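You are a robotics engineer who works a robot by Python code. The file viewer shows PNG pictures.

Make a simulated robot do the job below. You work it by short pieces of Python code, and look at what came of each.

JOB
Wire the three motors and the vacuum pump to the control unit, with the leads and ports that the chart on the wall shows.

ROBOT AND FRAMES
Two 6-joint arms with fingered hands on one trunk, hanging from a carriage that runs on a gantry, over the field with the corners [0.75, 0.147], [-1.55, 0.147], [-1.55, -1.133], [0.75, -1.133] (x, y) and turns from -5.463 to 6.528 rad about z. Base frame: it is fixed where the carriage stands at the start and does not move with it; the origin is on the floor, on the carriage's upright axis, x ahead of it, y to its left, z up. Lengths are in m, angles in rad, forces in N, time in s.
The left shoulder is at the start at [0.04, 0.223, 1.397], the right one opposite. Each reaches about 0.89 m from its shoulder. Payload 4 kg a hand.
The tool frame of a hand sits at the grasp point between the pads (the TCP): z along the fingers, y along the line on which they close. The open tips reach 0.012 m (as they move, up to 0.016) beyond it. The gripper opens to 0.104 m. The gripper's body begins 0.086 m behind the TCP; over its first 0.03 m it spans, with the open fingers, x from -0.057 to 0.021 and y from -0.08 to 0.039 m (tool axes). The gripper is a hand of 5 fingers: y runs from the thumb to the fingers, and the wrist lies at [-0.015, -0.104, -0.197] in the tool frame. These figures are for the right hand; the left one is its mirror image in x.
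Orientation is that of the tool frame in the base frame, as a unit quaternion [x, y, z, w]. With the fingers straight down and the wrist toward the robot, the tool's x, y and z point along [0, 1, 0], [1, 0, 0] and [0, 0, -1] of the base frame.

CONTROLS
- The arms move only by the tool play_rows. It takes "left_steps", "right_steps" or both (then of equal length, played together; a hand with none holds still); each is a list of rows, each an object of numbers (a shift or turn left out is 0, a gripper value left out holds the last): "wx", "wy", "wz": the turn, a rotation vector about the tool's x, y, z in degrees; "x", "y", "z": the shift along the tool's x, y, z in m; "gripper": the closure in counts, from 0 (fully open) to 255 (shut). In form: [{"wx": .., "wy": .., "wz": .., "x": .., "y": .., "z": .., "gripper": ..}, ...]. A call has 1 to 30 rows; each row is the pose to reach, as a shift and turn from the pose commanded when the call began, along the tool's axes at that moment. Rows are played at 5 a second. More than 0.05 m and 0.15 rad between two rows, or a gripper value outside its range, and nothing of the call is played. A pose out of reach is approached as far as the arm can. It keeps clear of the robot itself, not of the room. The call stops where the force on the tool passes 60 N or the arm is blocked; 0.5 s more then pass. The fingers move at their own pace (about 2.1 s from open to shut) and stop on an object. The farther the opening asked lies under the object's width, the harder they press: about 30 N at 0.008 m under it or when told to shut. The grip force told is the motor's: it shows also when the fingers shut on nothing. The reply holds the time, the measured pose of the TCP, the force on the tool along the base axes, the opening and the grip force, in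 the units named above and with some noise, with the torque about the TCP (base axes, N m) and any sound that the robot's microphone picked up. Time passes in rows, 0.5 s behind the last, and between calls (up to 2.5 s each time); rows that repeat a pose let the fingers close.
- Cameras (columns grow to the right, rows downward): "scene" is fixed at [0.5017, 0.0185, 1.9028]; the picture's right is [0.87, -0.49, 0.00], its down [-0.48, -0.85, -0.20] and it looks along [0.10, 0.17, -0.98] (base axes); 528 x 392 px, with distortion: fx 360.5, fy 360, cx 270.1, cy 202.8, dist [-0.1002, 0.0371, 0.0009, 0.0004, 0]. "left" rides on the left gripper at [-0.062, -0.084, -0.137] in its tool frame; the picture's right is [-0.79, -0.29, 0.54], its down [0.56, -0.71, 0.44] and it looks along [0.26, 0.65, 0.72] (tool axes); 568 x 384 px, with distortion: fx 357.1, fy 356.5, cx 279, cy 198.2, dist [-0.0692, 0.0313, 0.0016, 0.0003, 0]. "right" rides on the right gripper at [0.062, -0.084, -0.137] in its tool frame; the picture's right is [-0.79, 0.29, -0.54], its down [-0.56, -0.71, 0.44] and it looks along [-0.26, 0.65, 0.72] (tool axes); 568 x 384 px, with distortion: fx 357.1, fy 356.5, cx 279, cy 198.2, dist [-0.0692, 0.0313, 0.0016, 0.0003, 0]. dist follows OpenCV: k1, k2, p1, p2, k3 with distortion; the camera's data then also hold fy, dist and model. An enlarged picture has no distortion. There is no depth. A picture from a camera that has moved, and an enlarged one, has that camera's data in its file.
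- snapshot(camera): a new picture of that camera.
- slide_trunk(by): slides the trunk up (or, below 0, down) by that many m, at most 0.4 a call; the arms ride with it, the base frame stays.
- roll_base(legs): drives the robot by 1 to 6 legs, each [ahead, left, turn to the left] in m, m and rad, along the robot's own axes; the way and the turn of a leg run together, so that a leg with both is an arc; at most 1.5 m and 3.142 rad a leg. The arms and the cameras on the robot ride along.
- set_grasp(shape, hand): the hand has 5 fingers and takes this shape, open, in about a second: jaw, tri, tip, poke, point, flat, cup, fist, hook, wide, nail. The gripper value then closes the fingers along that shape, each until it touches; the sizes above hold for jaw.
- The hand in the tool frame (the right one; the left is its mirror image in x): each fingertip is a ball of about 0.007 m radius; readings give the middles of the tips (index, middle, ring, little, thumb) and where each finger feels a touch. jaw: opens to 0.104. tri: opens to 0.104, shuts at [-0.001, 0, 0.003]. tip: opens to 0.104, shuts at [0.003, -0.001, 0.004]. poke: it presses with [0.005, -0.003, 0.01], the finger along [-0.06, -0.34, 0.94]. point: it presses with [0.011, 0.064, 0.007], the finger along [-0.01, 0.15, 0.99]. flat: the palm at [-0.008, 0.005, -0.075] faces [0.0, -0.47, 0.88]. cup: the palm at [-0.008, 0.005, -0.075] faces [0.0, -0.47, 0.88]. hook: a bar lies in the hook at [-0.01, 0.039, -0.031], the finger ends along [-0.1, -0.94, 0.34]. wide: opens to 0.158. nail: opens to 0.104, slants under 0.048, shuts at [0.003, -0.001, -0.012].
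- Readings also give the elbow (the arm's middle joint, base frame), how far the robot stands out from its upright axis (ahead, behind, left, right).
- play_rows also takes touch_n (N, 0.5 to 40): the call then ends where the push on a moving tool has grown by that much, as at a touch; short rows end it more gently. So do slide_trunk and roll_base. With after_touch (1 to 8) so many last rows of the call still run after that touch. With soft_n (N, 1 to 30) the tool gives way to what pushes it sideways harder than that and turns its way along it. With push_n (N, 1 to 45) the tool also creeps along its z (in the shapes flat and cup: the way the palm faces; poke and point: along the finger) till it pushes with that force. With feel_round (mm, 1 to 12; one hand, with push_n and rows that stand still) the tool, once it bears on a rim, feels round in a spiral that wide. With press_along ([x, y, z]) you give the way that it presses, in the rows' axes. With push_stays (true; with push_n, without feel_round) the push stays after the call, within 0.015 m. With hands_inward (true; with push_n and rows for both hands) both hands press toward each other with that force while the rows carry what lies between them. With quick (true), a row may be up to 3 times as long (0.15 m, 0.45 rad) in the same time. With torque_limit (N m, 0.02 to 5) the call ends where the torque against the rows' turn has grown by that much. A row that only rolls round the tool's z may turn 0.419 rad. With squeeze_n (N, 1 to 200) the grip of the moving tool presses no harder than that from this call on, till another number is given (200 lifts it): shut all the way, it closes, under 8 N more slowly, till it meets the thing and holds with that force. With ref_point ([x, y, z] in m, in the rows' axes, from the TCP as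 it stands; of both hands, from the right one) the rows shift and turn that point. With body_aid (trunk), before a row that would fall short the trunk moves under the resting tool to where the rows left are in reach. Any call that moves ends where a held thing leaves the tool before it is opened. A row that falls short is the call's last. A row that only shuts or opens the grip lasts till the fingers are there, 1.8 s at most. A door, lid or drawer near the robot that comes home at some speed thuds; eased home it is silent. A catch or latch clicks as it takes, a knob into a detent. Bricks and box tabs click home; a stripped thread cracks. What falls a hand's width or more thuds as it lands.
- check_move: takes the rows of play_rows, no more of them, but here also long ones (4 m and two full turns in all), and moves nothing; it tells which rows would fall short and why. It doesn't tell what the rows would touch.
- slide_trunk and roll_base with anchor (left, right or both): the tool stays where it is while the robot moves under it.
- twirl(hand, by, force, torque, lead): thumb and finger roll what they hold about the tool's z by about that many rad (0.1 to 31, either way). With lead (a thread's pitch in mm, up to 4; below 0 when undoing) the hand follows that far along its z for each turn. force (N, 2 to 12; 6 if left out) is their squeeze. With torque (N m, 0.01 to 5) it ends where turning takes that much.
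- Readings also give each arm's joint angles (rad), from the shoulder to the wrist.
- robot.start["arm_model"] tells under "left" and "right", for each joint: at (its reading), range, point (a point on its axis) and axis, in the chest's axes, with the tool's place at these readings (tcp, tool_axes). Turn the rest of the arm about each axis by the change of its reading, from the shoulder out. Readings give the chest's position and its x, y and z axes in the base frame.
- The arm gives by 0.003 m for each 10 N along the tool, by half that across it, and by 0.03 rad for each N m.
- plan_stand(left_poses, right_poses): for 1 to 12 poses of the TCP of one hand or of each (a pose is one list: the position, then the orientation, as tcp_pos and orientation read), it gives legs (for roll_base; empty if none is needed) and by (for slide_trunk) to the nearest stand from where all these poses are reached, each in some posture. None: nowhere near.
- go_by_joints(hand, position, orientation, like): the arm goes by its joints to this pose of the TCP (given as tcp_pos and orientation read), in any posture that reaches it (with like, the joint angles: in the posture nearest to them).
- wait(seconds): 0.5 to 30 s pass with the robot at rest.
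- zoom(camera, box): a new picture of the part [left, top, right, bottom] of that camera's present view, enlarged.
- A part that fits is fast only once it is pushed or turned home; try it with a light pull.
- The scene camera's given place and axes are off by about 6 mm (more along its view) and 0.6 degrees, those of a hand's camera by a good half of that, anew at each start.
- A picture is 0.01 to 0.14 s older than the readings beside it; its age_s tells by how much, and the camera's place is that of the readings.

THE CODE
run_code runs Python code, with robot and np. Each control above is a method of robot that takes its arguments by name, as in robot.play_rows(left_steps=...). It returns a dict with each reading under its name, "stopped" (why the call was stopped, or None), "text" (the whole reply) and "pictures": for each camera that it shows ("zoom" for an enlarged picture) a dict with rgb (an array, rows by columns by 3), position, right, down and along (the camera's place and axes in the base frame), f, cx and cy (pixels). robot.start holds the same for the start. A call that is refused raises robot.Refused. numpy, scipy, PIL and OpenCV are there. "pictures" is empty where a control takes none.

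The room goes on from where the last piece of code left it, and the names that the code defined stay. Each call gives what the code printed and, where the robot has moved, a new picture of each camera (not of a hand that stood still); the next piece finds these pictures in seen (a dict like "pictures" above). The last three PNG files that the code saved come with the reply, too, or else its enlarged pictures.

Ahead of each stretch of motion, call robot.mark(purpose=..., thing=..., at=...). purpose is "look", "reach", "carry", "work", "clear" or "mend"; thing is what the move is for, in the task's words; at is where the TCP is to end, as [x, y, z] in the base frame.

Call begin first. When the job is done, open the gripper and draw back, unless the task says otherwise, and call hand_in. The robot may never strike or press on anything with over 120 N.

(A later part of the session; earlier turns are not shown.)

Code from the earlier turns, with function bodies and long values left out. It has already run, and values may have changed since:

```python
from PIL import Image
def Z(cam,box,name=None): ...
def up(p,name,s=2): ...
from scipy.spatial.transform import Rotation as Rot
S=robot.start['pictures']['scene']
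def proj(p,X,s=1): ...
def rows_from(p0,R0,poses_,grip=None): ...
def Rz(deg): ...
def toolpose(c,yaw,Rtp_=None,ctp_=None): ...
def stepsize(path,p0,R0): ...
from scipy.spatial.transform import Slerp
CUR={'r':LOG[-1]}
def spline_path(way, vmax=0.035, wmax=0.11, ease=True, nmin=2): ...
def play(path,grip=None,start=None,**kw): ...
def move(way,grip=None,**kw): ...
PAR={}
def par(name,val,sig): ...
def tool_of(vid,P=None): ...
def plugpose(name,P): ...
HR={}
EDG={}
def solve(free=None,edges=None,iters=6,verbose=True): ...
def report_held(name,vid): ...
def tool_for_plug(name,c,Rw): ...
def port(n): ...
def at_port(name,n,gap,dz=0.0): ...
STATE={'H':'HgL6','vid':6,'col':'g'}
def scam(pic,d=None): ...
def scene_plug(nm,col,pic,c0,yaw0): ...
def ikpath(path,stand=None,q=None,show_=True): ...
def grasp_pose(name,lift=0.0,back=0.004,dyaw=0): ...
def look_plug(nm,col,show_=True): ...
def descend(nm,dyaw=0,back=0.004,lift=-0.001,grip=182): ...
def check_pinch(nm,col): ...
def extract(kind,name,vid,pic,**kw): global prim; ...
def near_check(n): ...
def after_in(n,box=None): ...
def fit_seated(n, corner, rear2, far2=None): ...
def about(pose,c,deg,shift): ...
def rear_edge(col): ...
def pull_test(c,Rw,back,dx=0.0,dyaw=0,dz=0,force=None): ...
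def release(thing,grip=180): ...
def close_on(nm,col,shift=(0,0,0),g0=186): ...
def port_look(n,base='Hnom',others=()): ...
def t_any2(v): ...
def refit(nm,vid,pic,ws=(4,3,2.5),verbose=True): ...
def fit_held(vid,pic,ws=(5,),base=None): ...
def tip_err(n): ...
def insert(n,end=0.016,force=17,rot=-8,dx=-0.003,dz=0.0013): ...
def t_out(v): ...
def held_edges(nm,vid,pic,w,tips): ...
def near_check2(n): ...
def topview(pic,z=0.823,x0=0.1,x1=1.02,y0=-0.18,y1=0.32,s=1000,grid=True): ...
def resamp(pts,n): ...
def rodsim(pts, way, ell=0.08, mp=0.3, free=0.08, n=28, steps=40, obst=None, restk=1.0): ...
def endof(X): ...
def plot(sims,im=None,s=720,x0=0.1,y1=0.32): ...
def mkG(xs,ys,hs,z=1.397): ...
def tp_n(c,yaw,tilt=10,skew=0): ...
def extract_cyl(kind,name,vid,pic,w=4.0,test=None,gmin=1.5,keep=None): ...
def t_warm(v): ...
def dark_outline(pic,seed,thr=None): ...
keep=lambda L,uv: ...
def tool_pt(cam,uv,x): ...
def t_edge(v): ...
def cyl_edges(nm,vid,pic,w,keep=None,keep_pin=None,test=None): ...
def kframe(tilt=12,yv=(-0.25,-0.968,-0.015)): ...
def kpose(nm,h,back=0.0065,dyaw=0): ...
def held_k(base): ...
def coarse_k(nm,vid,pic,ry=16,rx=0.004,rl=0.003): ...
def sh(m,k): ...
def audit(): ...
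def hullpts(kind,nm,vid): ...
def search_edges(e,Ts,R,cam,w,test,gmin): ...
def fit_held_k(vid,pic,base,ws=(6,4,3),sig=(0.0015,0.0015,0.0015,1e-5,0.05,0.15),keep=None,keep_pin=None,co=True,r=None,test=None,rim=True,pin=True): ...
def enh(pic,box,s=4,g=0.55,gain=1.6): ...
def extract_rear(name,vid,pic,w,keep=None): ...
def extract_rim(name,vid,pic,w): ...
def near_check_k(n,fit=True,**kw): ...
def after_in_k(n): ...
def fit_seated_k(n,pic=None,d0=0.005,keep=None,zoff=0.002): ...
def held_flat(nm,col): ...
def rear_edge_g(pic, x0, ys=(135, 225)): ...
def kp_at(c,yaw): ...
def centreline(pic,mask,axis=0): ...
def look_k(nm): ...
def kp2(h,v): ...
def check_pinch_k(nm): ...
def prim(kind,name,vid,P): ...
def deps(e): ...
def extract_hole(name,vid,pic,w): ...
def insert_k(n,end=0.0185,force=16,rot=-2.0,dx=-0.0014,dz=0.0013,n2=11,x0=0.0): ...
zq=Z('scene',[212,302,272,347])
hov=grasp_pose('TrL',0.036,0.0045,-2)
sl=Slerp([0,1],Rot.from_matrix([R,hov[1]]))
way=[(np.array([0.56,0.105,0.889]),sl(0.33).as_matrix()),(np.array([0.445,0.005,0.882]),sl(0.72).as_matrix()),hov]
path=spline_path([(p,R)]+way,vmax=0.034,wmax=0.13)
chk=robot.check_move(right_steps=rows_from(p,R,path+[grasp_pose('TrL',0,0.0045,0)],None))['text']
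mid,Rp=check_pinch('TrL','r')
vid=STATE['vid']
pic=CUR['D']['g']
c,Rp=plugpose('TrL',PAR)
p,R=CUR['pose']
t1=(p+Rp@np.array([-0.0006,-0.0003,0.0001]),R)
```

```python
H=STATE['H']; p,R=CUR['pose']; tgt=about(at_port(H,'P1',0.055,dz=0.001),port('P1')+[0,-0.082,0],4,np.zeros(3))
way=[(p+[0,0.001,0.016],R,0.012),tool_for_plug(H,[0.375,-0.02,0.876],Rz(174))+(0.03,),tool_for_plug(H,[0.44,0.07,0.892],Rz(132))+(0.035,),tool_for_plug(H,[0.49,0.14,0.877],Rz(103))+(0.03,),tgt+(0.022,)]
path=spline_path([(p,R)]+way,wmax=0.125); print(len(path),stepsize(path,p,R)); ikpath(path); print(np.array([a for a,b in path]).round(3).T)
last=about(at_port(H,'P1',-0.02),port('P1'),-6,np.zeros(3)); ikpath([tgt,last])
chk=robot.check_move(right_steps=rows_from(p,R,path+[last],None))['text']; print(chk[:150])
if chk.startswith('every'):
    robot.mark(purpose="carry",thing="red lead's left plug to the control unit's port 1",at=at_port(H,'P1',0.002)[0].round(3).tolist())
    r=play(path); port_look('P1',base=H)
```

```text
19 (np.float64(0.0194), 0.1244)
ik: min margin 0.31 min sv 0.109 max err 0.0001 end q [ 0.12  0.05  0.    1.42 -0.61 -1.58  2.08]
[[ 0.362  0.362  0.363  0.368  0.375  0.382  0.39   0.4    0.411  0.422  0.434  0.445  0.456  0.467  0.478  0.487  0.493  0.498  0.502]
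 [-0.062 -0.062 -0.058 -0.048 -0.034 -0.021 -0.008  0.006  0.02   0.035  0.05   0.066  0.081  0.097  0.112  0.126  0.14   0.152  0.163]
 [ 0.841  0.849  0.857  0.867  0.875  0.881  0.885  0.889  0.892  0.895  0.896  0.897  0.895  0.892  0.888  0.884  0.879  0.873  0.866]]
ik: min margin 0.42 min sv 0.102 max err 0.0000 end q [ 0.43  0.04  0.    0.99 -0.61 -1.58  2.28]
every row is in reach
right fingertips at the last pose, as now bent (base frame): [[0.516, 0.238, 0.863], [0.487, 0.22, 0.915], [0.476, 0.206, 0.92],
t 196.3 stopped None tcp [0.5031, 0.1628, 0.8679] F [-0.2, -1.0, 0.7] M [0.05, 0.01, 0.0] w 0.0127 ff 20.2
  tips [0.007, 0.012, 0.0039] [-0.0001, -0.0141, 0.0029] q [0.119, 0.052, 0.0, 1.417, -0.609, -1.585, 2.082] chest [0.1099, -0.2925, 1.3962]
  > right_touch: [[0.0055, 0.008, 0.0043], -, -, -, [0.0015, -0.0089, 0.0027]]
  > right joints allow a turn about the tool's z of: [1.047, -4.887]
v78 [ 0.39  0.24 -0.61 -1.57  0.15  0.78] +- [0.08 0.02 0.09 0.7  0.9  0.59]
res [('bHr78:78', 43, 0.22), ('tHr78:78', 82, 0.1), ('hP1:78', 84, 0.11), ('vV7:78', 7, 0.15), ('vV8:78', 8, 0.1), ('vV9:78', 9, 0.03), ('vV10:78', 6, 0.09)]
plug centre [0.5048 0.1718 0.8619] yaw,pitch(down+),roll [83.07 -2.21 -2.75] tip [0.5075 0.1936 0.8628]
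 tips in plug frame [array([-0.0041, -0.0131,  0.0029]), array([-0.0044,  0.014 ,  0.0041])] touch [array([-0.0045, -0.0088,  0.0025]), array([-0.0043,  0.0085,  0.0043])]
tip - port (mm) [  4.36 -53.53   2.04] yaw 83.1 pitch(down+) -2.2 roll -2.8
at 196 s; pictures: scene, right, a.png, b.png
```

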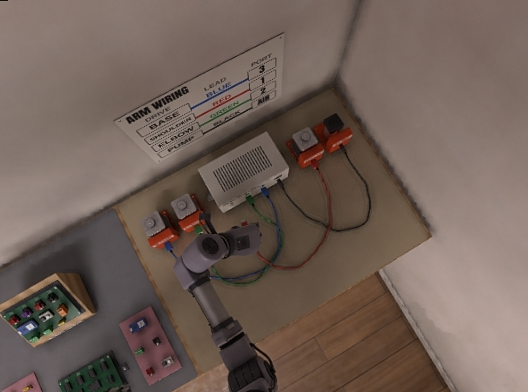

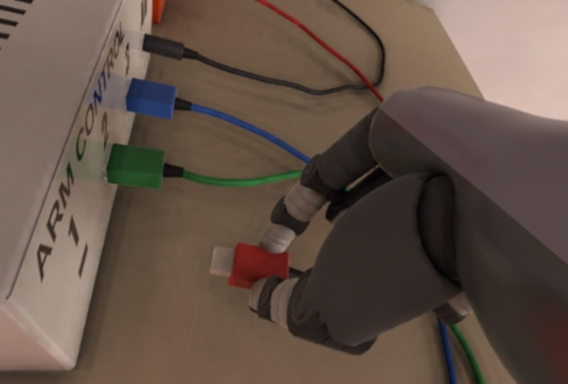

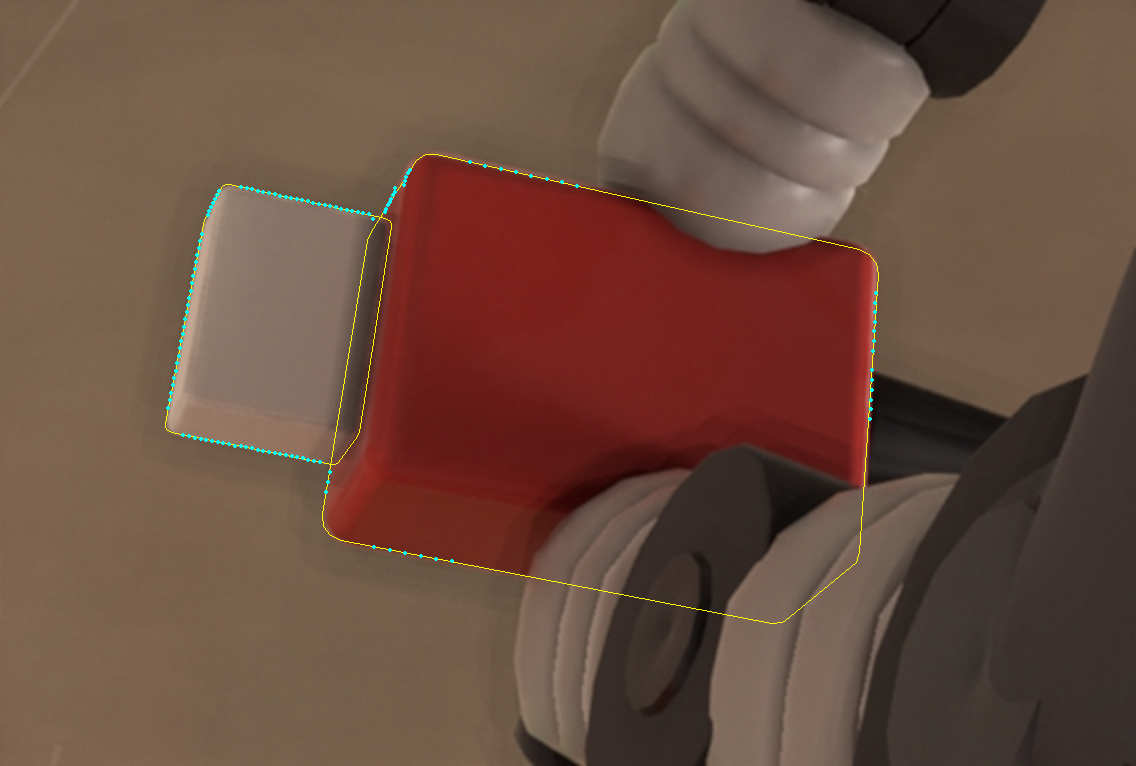

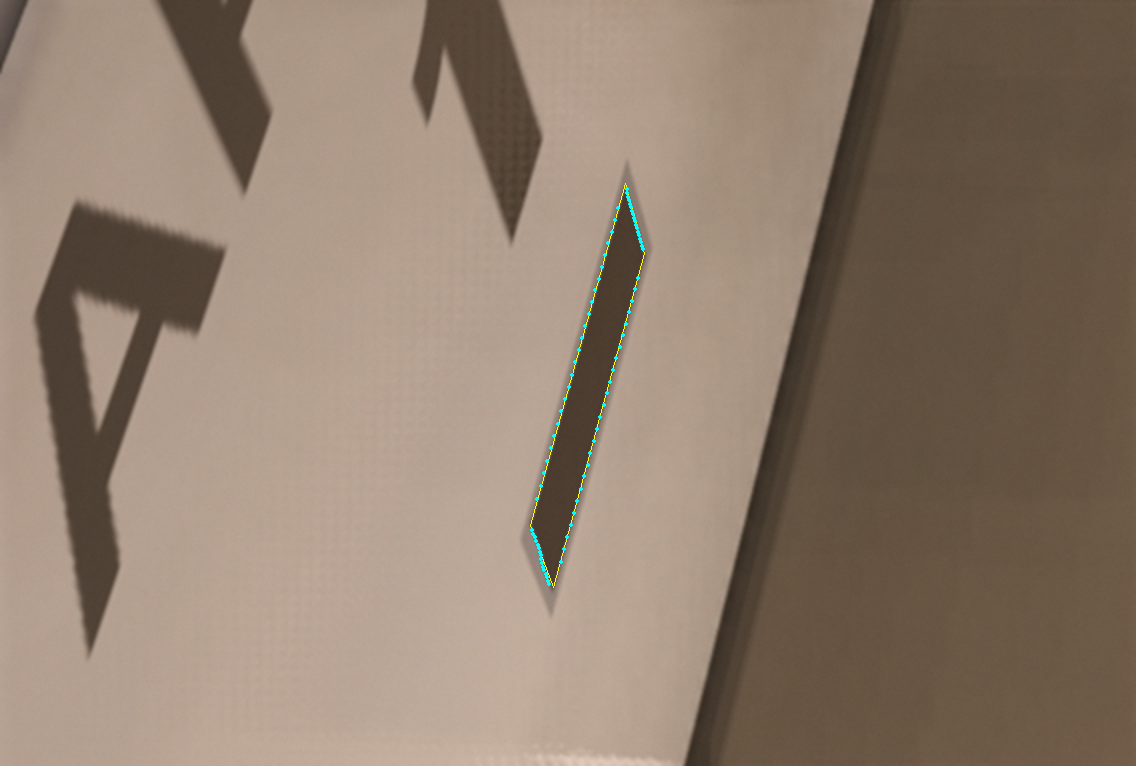

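```python
for k in('Hb38','Hr60',STATE['H']):
    c,Rh=plugpose(k,PAR); print(k,c.round(4),Rh[:,0].round(3),Rh[:,1].round(3))
r=move([at_port(STATE['H'],'P1',0.005)],vmax=0.011,wmax=0.03)
near_check('P1')
```

```text
Hb38 [ 0.0062 -0.0012  0.0078] [ 0.929 -0.287  0.232] [-0.295 -0.956 -0.003]
Hr60 [ 0.006  -0.0008  0.0094] [ 0.942 -0.255  0.219] [-0.261 -0.965  0.001]
Hr78 [ 0.0069 -0.0015  0.0078] [ 0.942 -0.254  0.221] [-0.262 -0.965  0.008]
t 197.9 stopped None tcp [0.503, 0.2112, 0.8648] F [0.3, 1.6, 0.3] M [-0.03, 0.01, -0.01] w 0.0127 ff 19.8
  tips [0.007, 0.012, 0.0039] [-0.0001, -0.0141, 0.0029] q [0.248, 0.072, 0.0, 1.271, -0.546, -1.52, 1.958] chest [0.1099, -0.2923, 1.3962]
  > right_touch: [[0.0058, 0.0079, 0.004], -, -, -, [0.0007, -0.0087, 0.0029]]
  > right joints allow a turn about the tool's z of: [1.222, -4.712]
v79 [ 0.02  1.09 -0.18  0.28  0.13  0.12] +- [0.13 0.04 0.13 0.67 0.82 0.46]
res [('vV0:79', 32, 0.3), ('vV1:79', 33, 0.3), ('vV2:79', 36, 0.3), ('vV3:79', 38, 0.29), ('vV4:79', 41, 0.15), ('vV5:79', 43, 0.12), ('vV6:79', 46, 0.12), ('vV7:79', 42, 0.13), ('vV8:79', 34, 0.13), ('vV9:79', 24, 0.13), ('vV10:79', 15, 0.07), ('vV11:79', 7, 0.08)]
with the former hold:
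tip - port (mm) [-0.42 -4.81 -0.65] yaw 90.0 pitch(down+) 0.2 roll -0.1
at 198 s; pictures: scene, right, b.png, a.png
```

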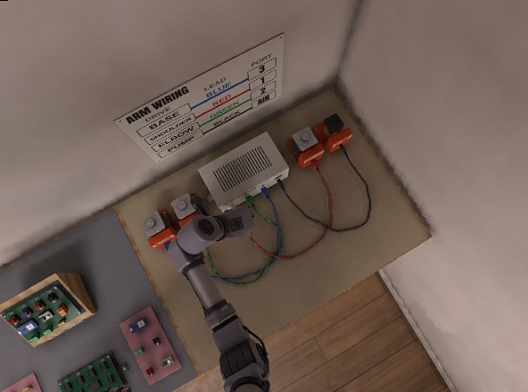

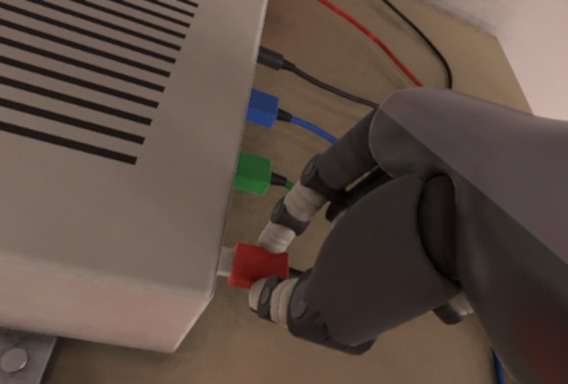

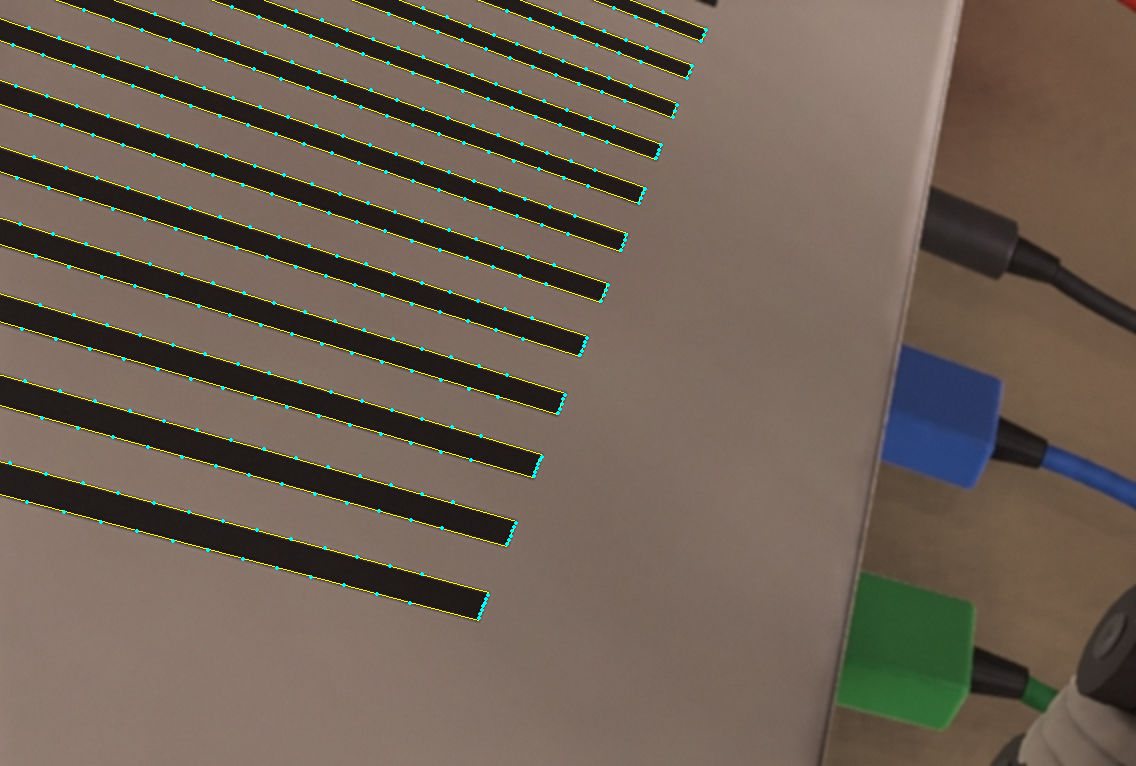

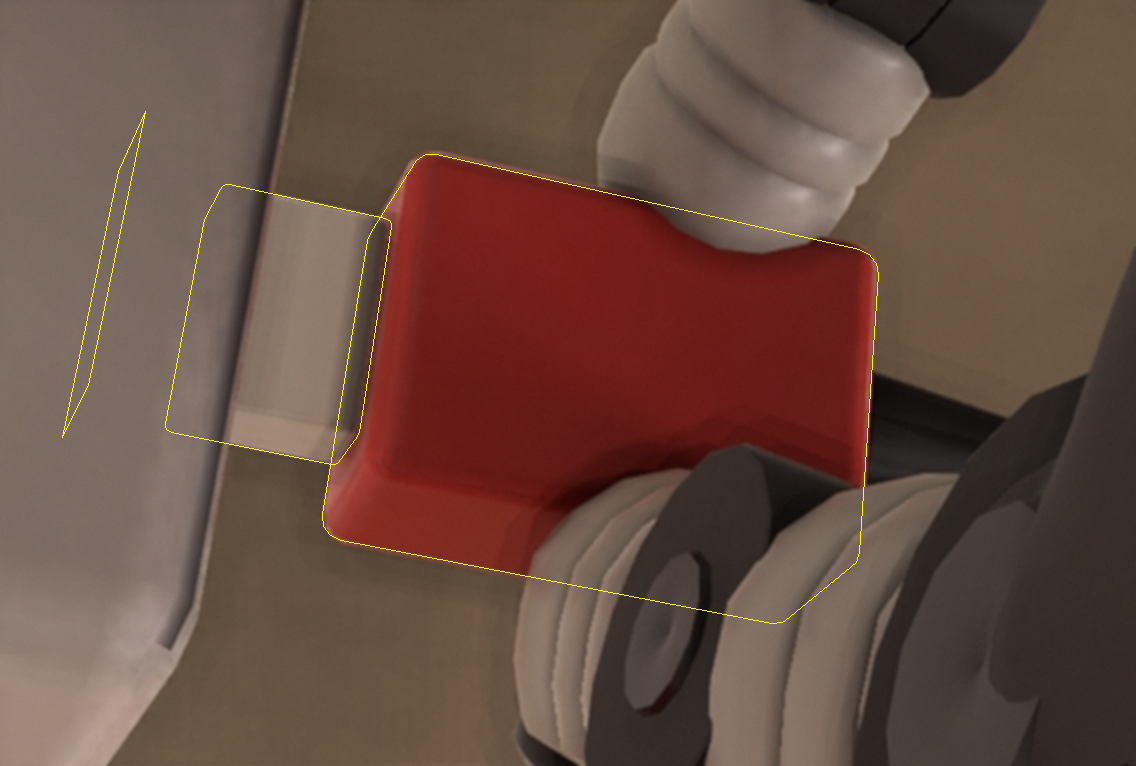

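```python
robot.mark(purpose="work",thing="red lead's plug into port 1",at=at_port(STATE['H'],'P1',-0.009)[0].round(3).tolist())
r=insert('P1',end=0.018,force=17,rot=-6,dx=-0.0026,dz=0.001)
after_in('P1')
```

```text
t 201.2 stopped None tcp [0.5001, 0.2281, 0.8652] F [-0.3, -11.3, 2.1] M [-0.01, -0.04, -0.06] w 0.0122 ff 20.4
  tips [0.008, 0.0126, 0.0047] [-0.0022, -0.0121, 0.0016] q [0.342, 0.061, 0.0, 1.141, -0.555, -1.548, 2.061] chest [0.1094, -0.2936, 1.3979]
  > right_touch: [[0.0054, 0.009, 0.0043], -, -, -, [-0.0003, -0.0075, 0.0022]]
  > right joints allow a turn about the tool's z of: [1.047, -4.712]
  > heard: snap
v80 [ 1.1   0.3   0.58 -0.17  0.15  0.18] +- [0.13 0.04 0.13 0.64 0.77 0.47]
res [('vV0:80', 36, 0.28), ('vV1:80', 38, 0.29), ('vV2:80', 39, 0.29), ('vV3:80', 41, 0.29), ('vV4:80', 43, 0.1), ('vV5:80', 43, 0.1), ('vV6:80', 45, 0.1), ('vV7:80', 47, 0.1), ('vV8:80', 49, 0.1), ('vV9:80', 41, 0.1), ('vV10:80', 31, 0.1), ('vV11:80', 21, 0.1), ('vV12:80', 9, 0.1)]
tip - port (mm) [ 1.63 11.6  -0.6 ] yaw 84.0 pitch(down+) 0.2 roll -0.1
at 201 s; pictures: scene, right, a.png, b.png
```

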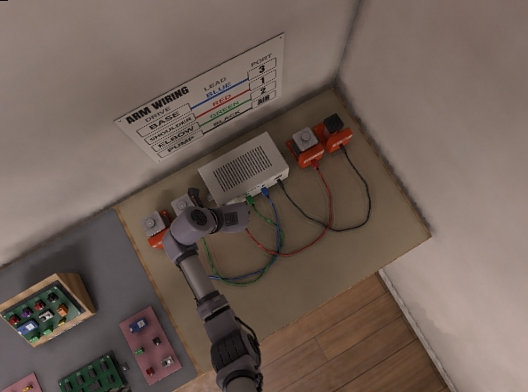

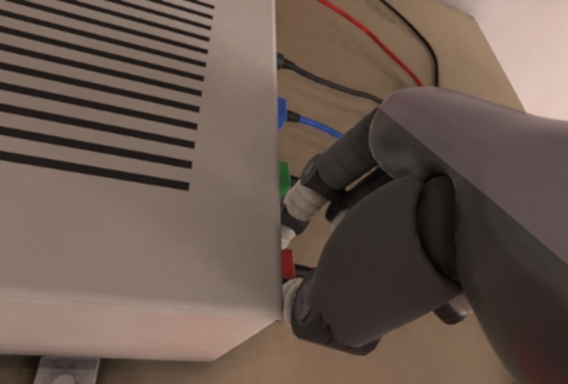

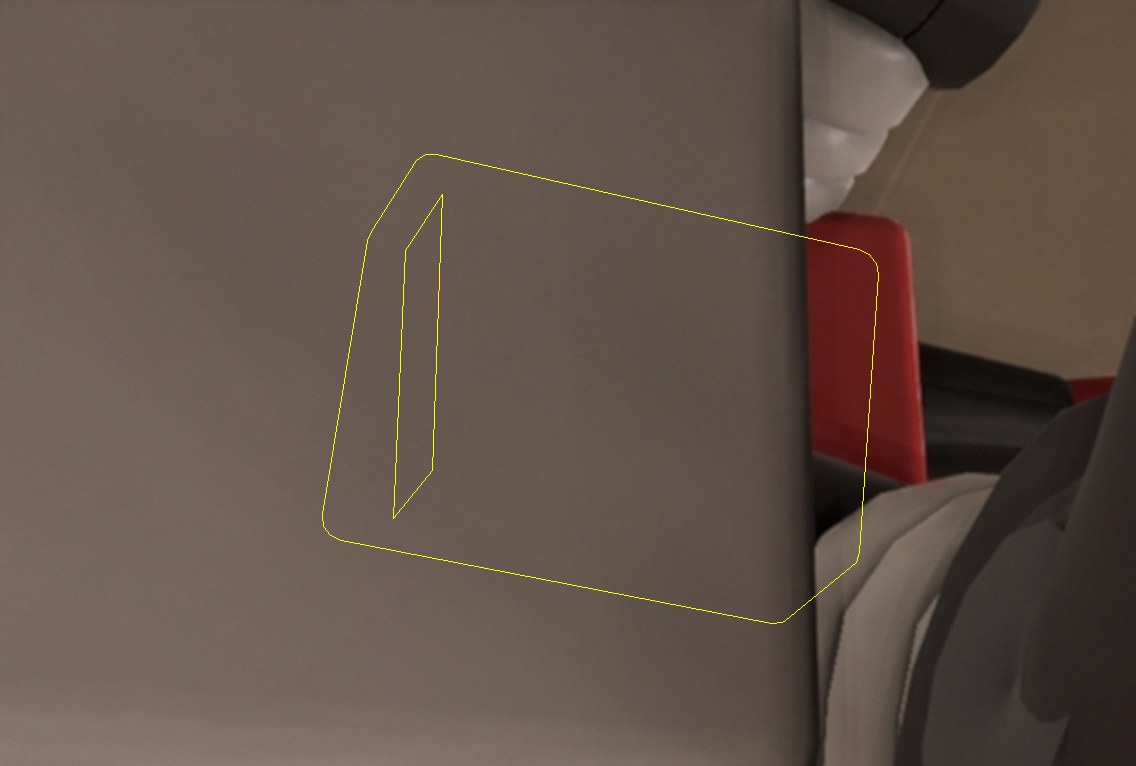

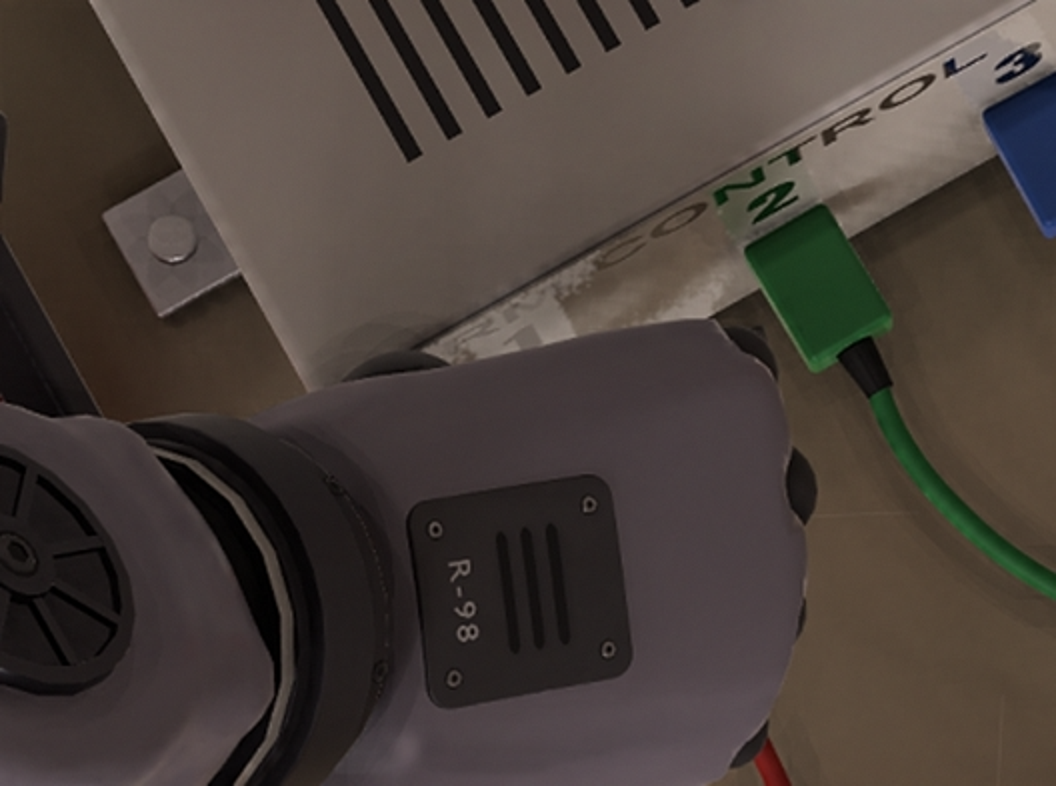

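```python
a,b=rear_edge_g(CUR['D']['g'],459,ys=(128,225)); c,Rw=fit_seated('P1',a,b)
r=pull_test(c,Rw,0.0108,dx=0.001,dyaw=4.5,dz=-0.001)
after_in('P1'); a,b=rear_edge_g(CUR['D']['g'],434,ys=(132,220)); c,Rw=fit_seated('P1',a,b)
```

```text
depth 8.7 mm yaw 1.0 pitch -2.8 [ 0.6 -0.3 -0.4 -0.9] centre-port [  0.3228 -13.2897  -0.8779]
t 202.8 stopped None tcp [0.5013, 0.2256, 0.8664] F [-0.3, 3.1, -0.3] M [0.01, -0.03, 0.07] w 0.0122 ff 20.5
  tips [0.0066, 0.0117, 0.0041] [0.0023, -0.014, 0.0022] q [0.295, 0.065, 0.0, 1.204, -0.553, -1.515, 1.991] chest [0.1103, -0.2921, 1.3975]
  > right_touch: [[0.0053, 0.009, 0.0046], -, -, -, [0.0024, -0.0087, 0.0025]]
  > right joints allow a turn about the tool's z of: [1.222, -4.712]
v81 [-0.8  -0.34 -0.68 -0.18 -0.06  0.63] +- [0.14 0.04 0.13 0.64 0.79 0.47]
res [('vV0:81', 35, 0.26), ('vV1:81', 37, 0.27), ('vV2:81', 39, 0.28), ('vV3:81', 41, 0.12), ('vV4:81', 43, 0.11), ('vV5:81', 45, 0.1), ('vV6:81', 48, 0.1), ('vV7:81', 50, 0.1), ('vV8:81', 43, 0.11), ('vV9:81', 34, 0.09), ('vV10:81', 25, 0.09), ('vV11:81', 16, 0.08), ('vV12:81', 7, 0.08)]
tip - port (mm) [-1.33  8.32 -0.48] yaw 88.5 pitch(down+) -0.0 roll -0.2
depth 8.8 mm yaw -1.8 pitch -2.1 [ 0.4 -0.1 -0.2 -0.7] centre-port [ -0.5519 -13.1886  -0.6478]
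at 203 s; pictures: scene, right, a.png, b.png
```

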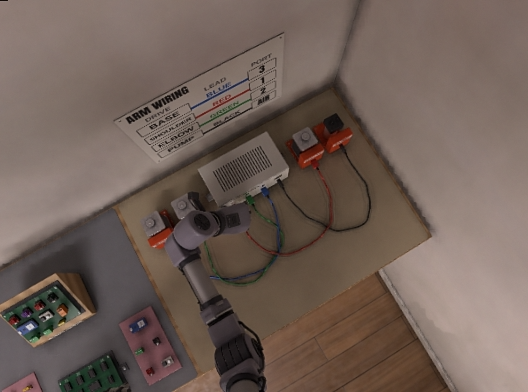

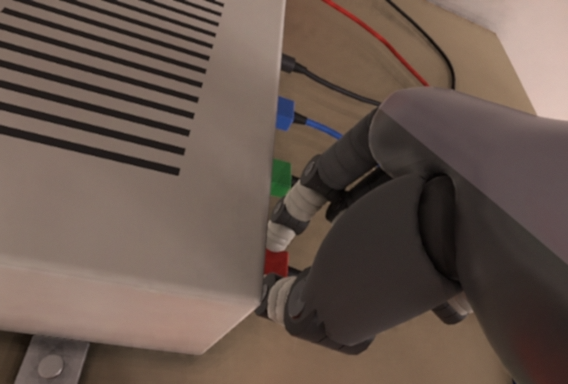

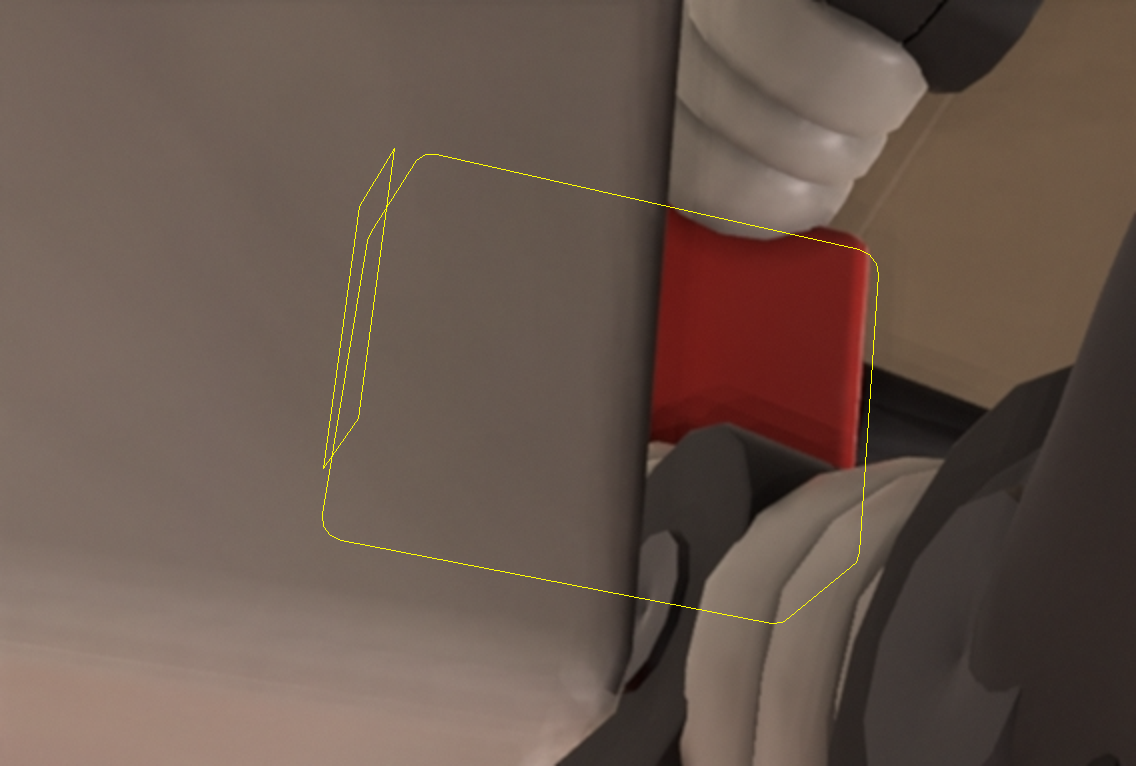

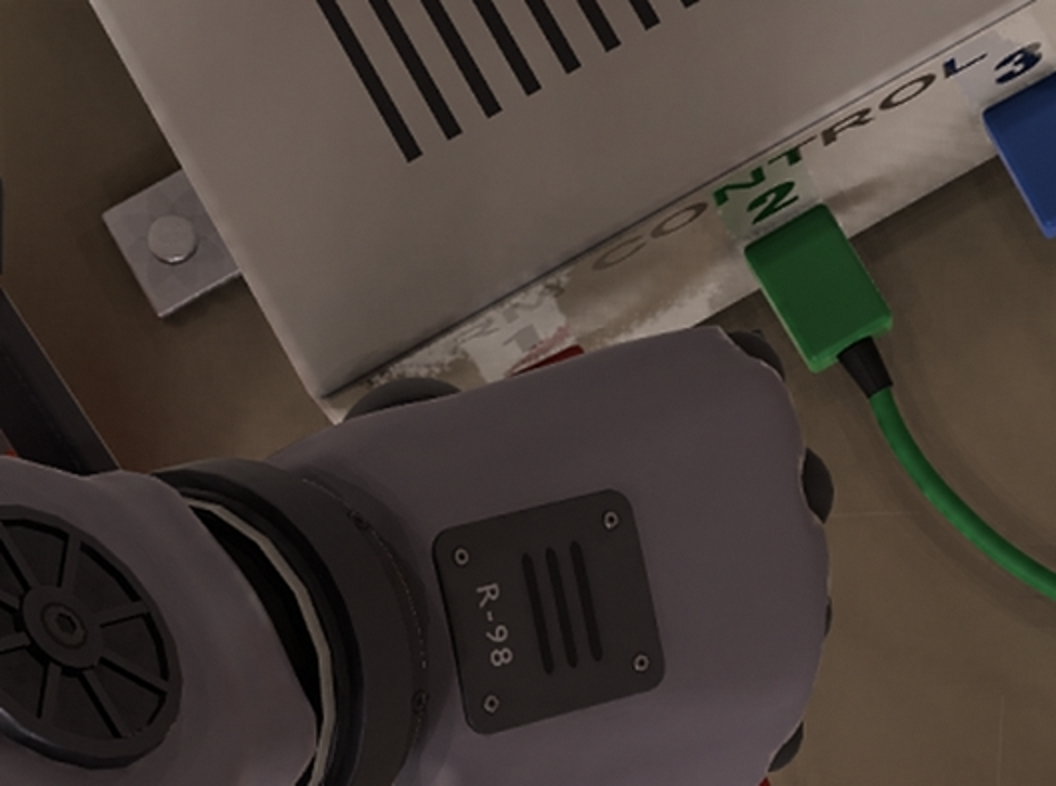

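```python
p,R=CUR['pose']
end=toolpose(np.array([0.50,-0.02,0.95]),135); m1=toolpose(np.array([0.502,0.13,0.918]),104)
way=[(p+[0,-0.001,0.011],R,0.011),(p+[0,-0.014,0.027],R,0.018),m1+(0.033,),end+(0.033,)]
path=[(p,R),(p+[0,0,0.001],R)]+spline_path([(p,R)]+way,wmax=0.12,ease=False); print(len(path),stepsize(path,p,R)); ikpath(path)
g=[182]*6+list(np.linspace(182,0,len(path)-5)[1:].round()); print(np.array([a for a,b in path]).round(3).T,g)
chk=robot.check_move(right_steps=rows_from(p,R,path,g))['text']; print(chk[:150])
if chk.startswith('every'):
    robot.mark(purpose="clear",thing="red lead's plug in port 1",at=end[0].round(3).tolist())
    r=play(path,g)
    up(Z('scene',[135,110,385,296]),'a.png'); up(Z('scene',[215,165,305,232]),'b.png'); up(Z('scene',[110,25,300,166]),'c.png')
```

```text
12 (np.float64(0.0349), 0.1109)
ik: min margin 0.18 min sv 0.053 max err 0.0002 end q [-0.85  0.54  0.    2.33 -0.29 -1.16  1.7 ]
[[ 0.501  0.501  0.501  0.501  0.501  0.502  0.502  0.502  0.502  0.502  0.502  0.502]
 [ 0.225  0.225  0.224  0.215  0.195  0.163  0.13   0.099  0.069  0.038  0.008 -0.023]
 [ 0.866  0.867  0.877  0.89   0.901  0.911  0.92   0.927  0.935  0.941  0.947  0.953]] [182, 182, 182, 182, 182, 182, np.float64(152.0), np.float64(121.0), np.float64(91.0), np.float64(61.0), np.float64(30.0), np.float64(0.0)]
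every row is in reach
right fingertips at the last pose, as now bent (base frame): [[0.509, -0.012, 0.95], [0.515, -0.047, 1.006], [0.524, -0.063, 1.0
t 206.7 stopped None tcp [0.5046, -0.024, 0.9522] F [-0.5, 0.7, 0.1] M [-0.02, -0.04, 0.01] w 0.0743 ff 0.1
  tips [0.0084, 0.0425, 0.0051] [0.0003, -0.045, 0.0028] q [-0.864, 0.565, 0.0, 2.328, -0.291, -1.143, 1.728] chest [0.1102, -0.2922, 1.3975]
  > right joints allow a turn about the tool's z of: [0.873, -0.349]
at 208 s; pictures: scene, right, a.png, b.png, c.png
```

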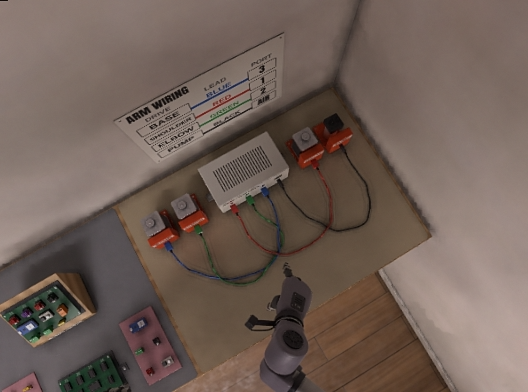

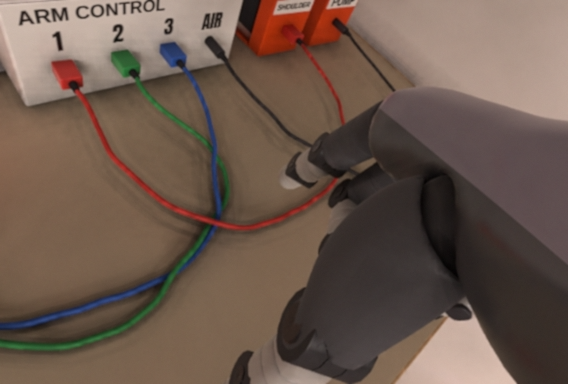

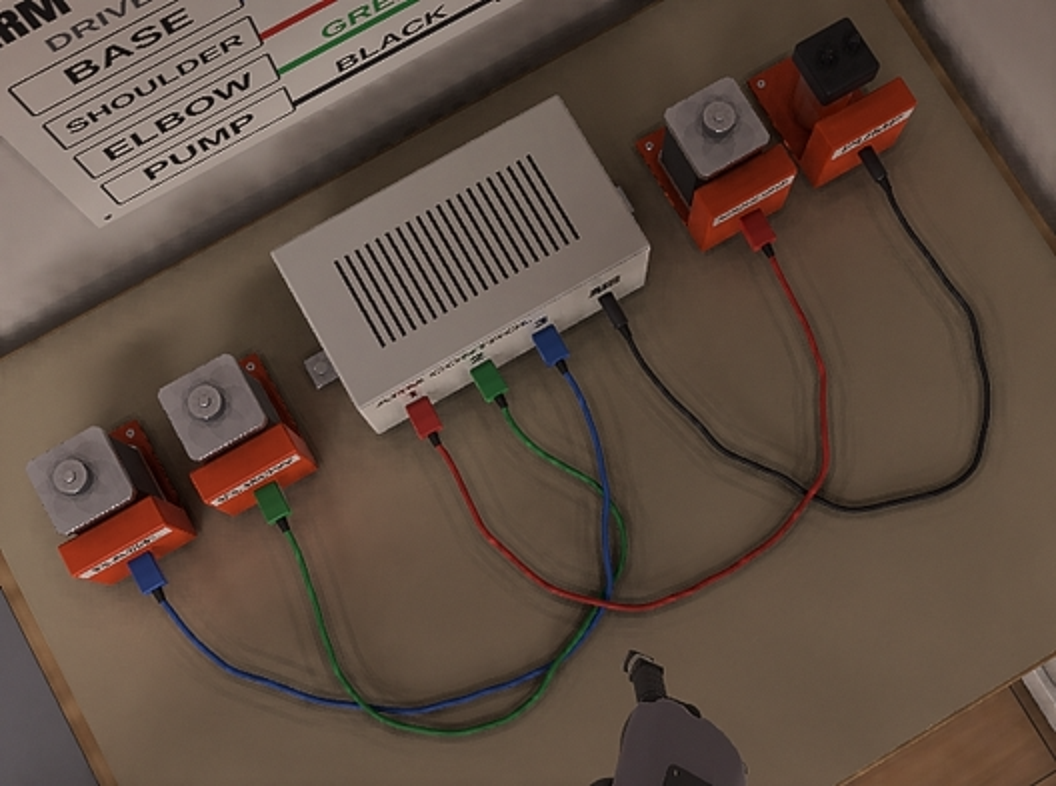

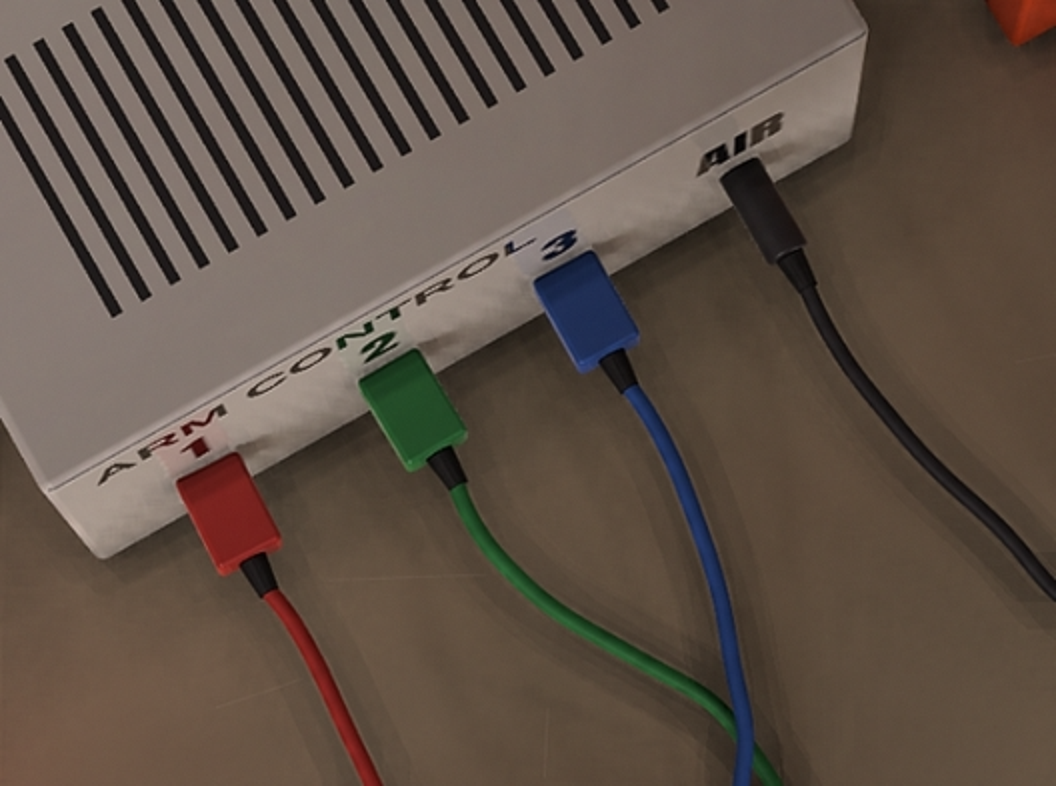

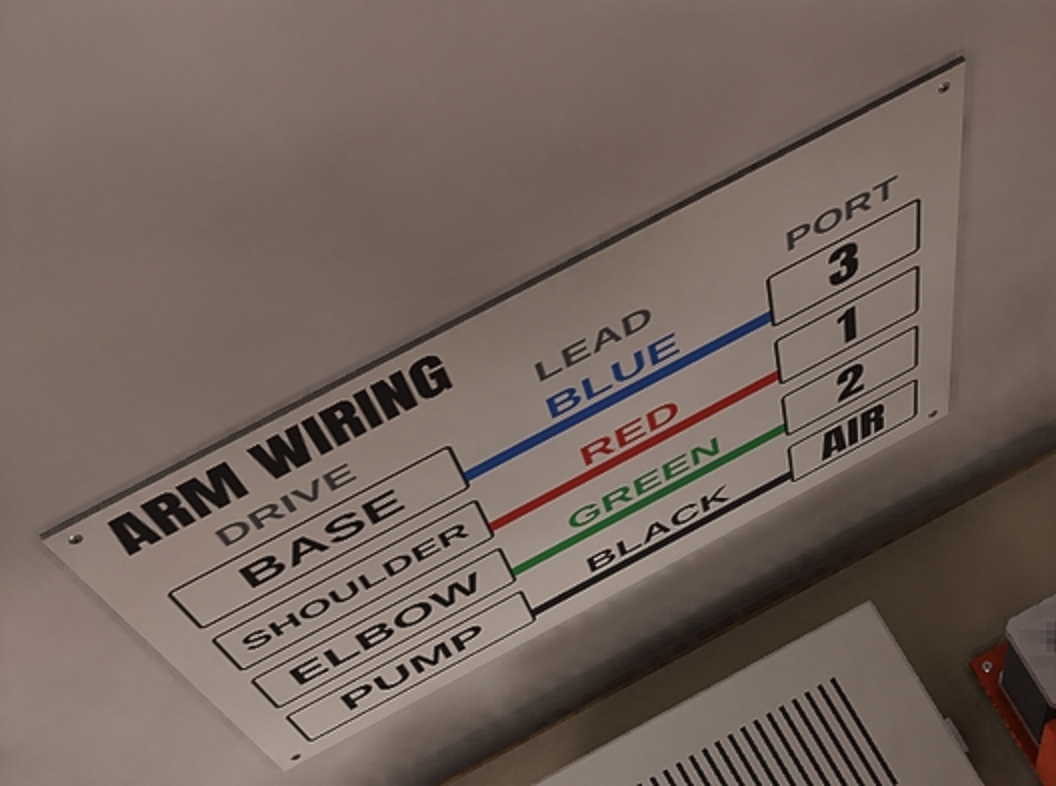

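```python
ims=[]
for n in('BA','EL','SH','PU'):
    u,v=proj(scam(S),port(n))[0]; ims.append(Z('scene',[int(u-33),int(v-24),int(u+33),int(v+25)])['rgb'])
Image.fromarray(np.clip(np.vstack([np.hstack(ims[:2]),np.hstack(ims[2:])])*1.4,0,255).astype(np.uint8)).save('a.png')
now=robot.snapshot(camera='scene')['pictures']['scene']
Image.fromarray(np.hstack([S['rgb'],now['rgb']])).resize((1584,588),Image.BICUBIC).save('b.png')
up(Z('right',[30,0,370,110]) if False else Z('right',[30,0,250,149]),'c.png')
```

```text
at 212 s; pictures: a.png, b.png, c.png
```

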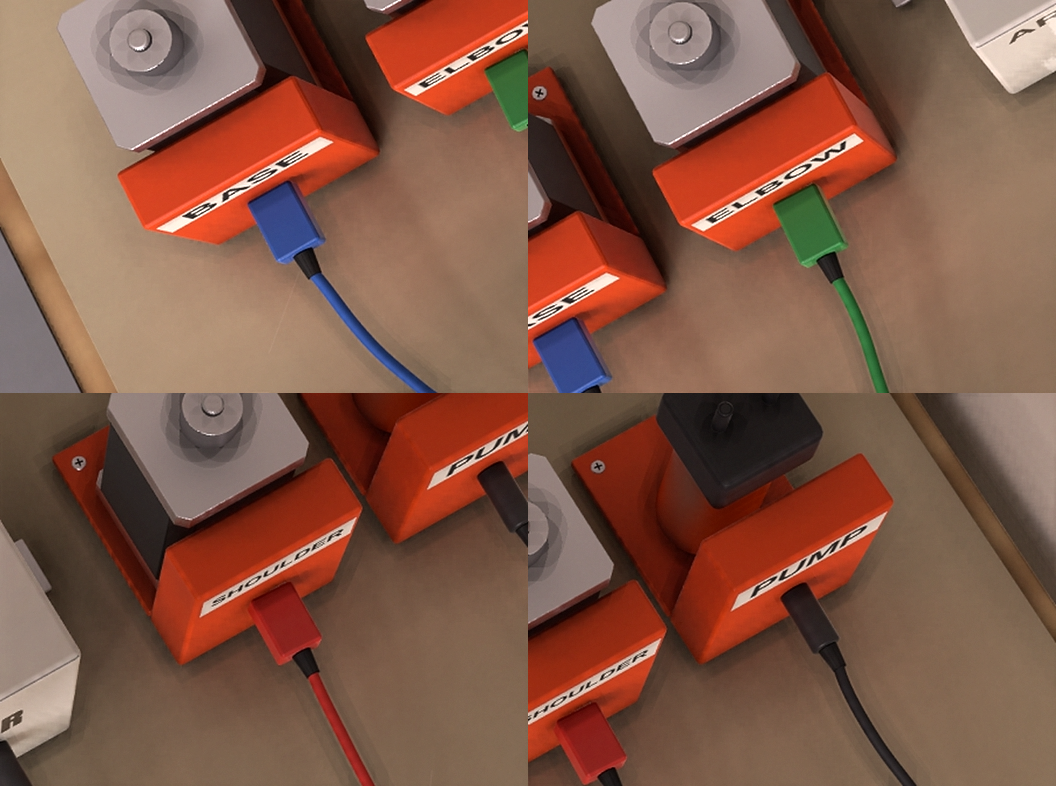

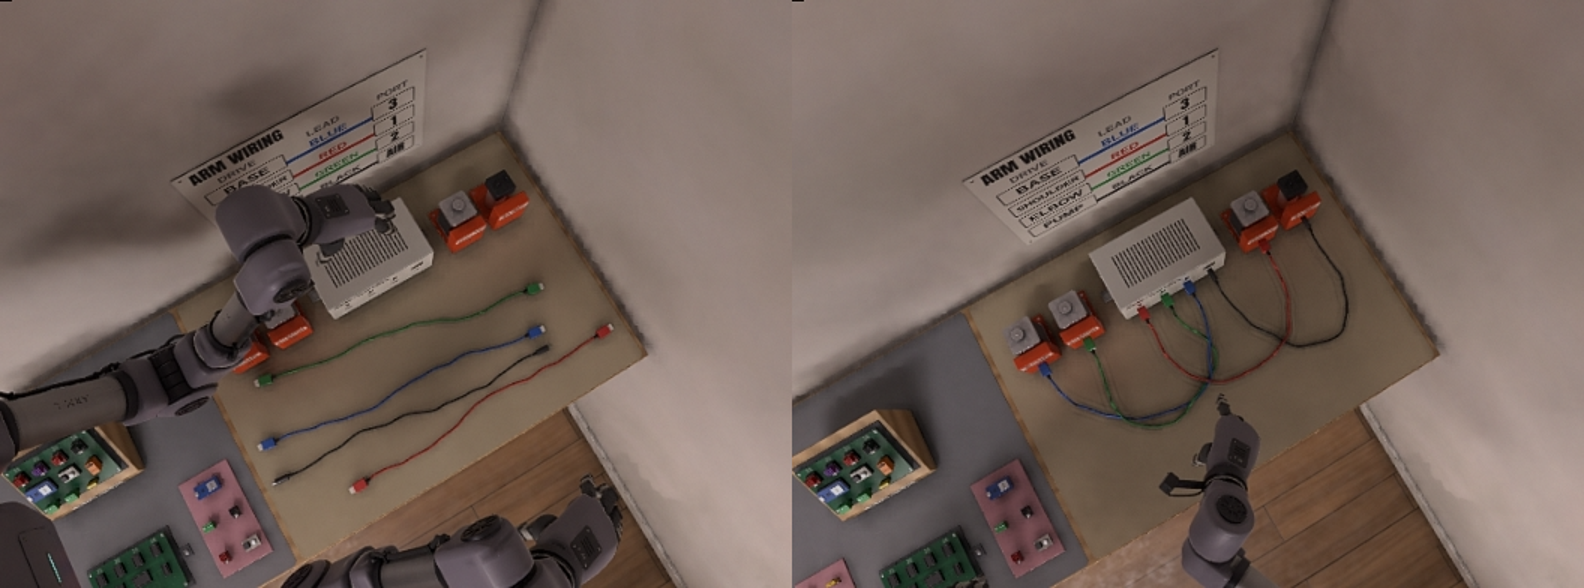

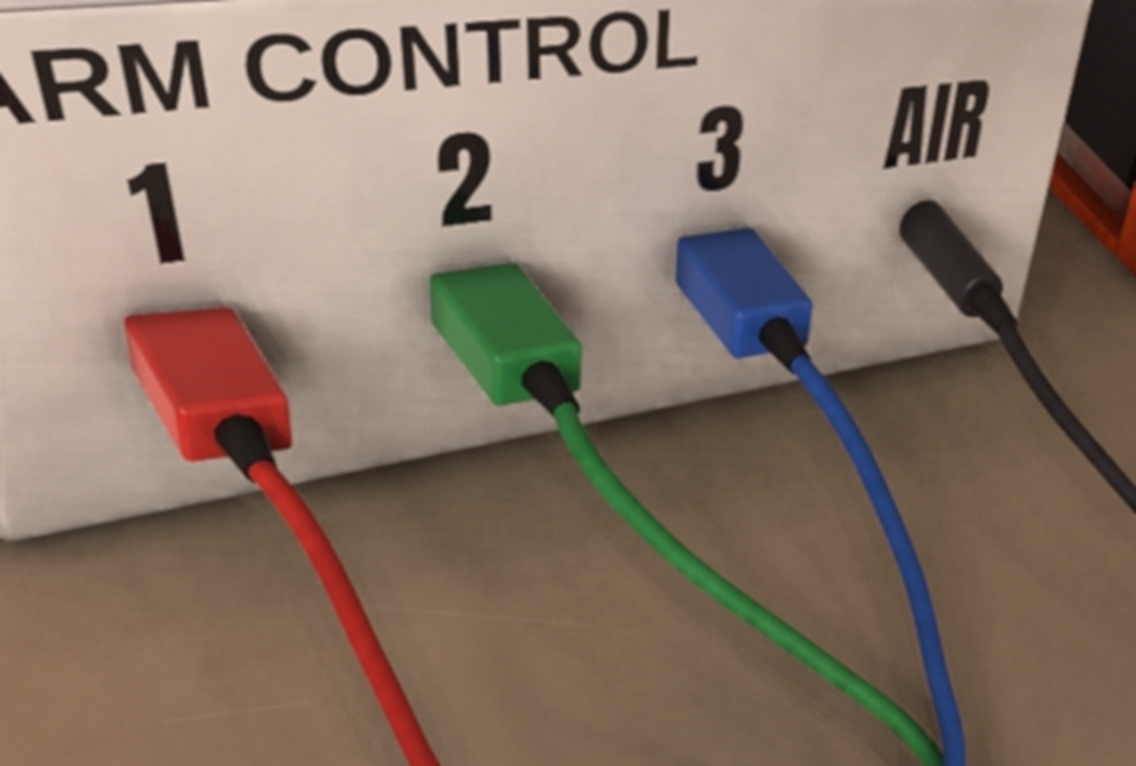

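Request:
hand_in()

```text
Handed in.
```

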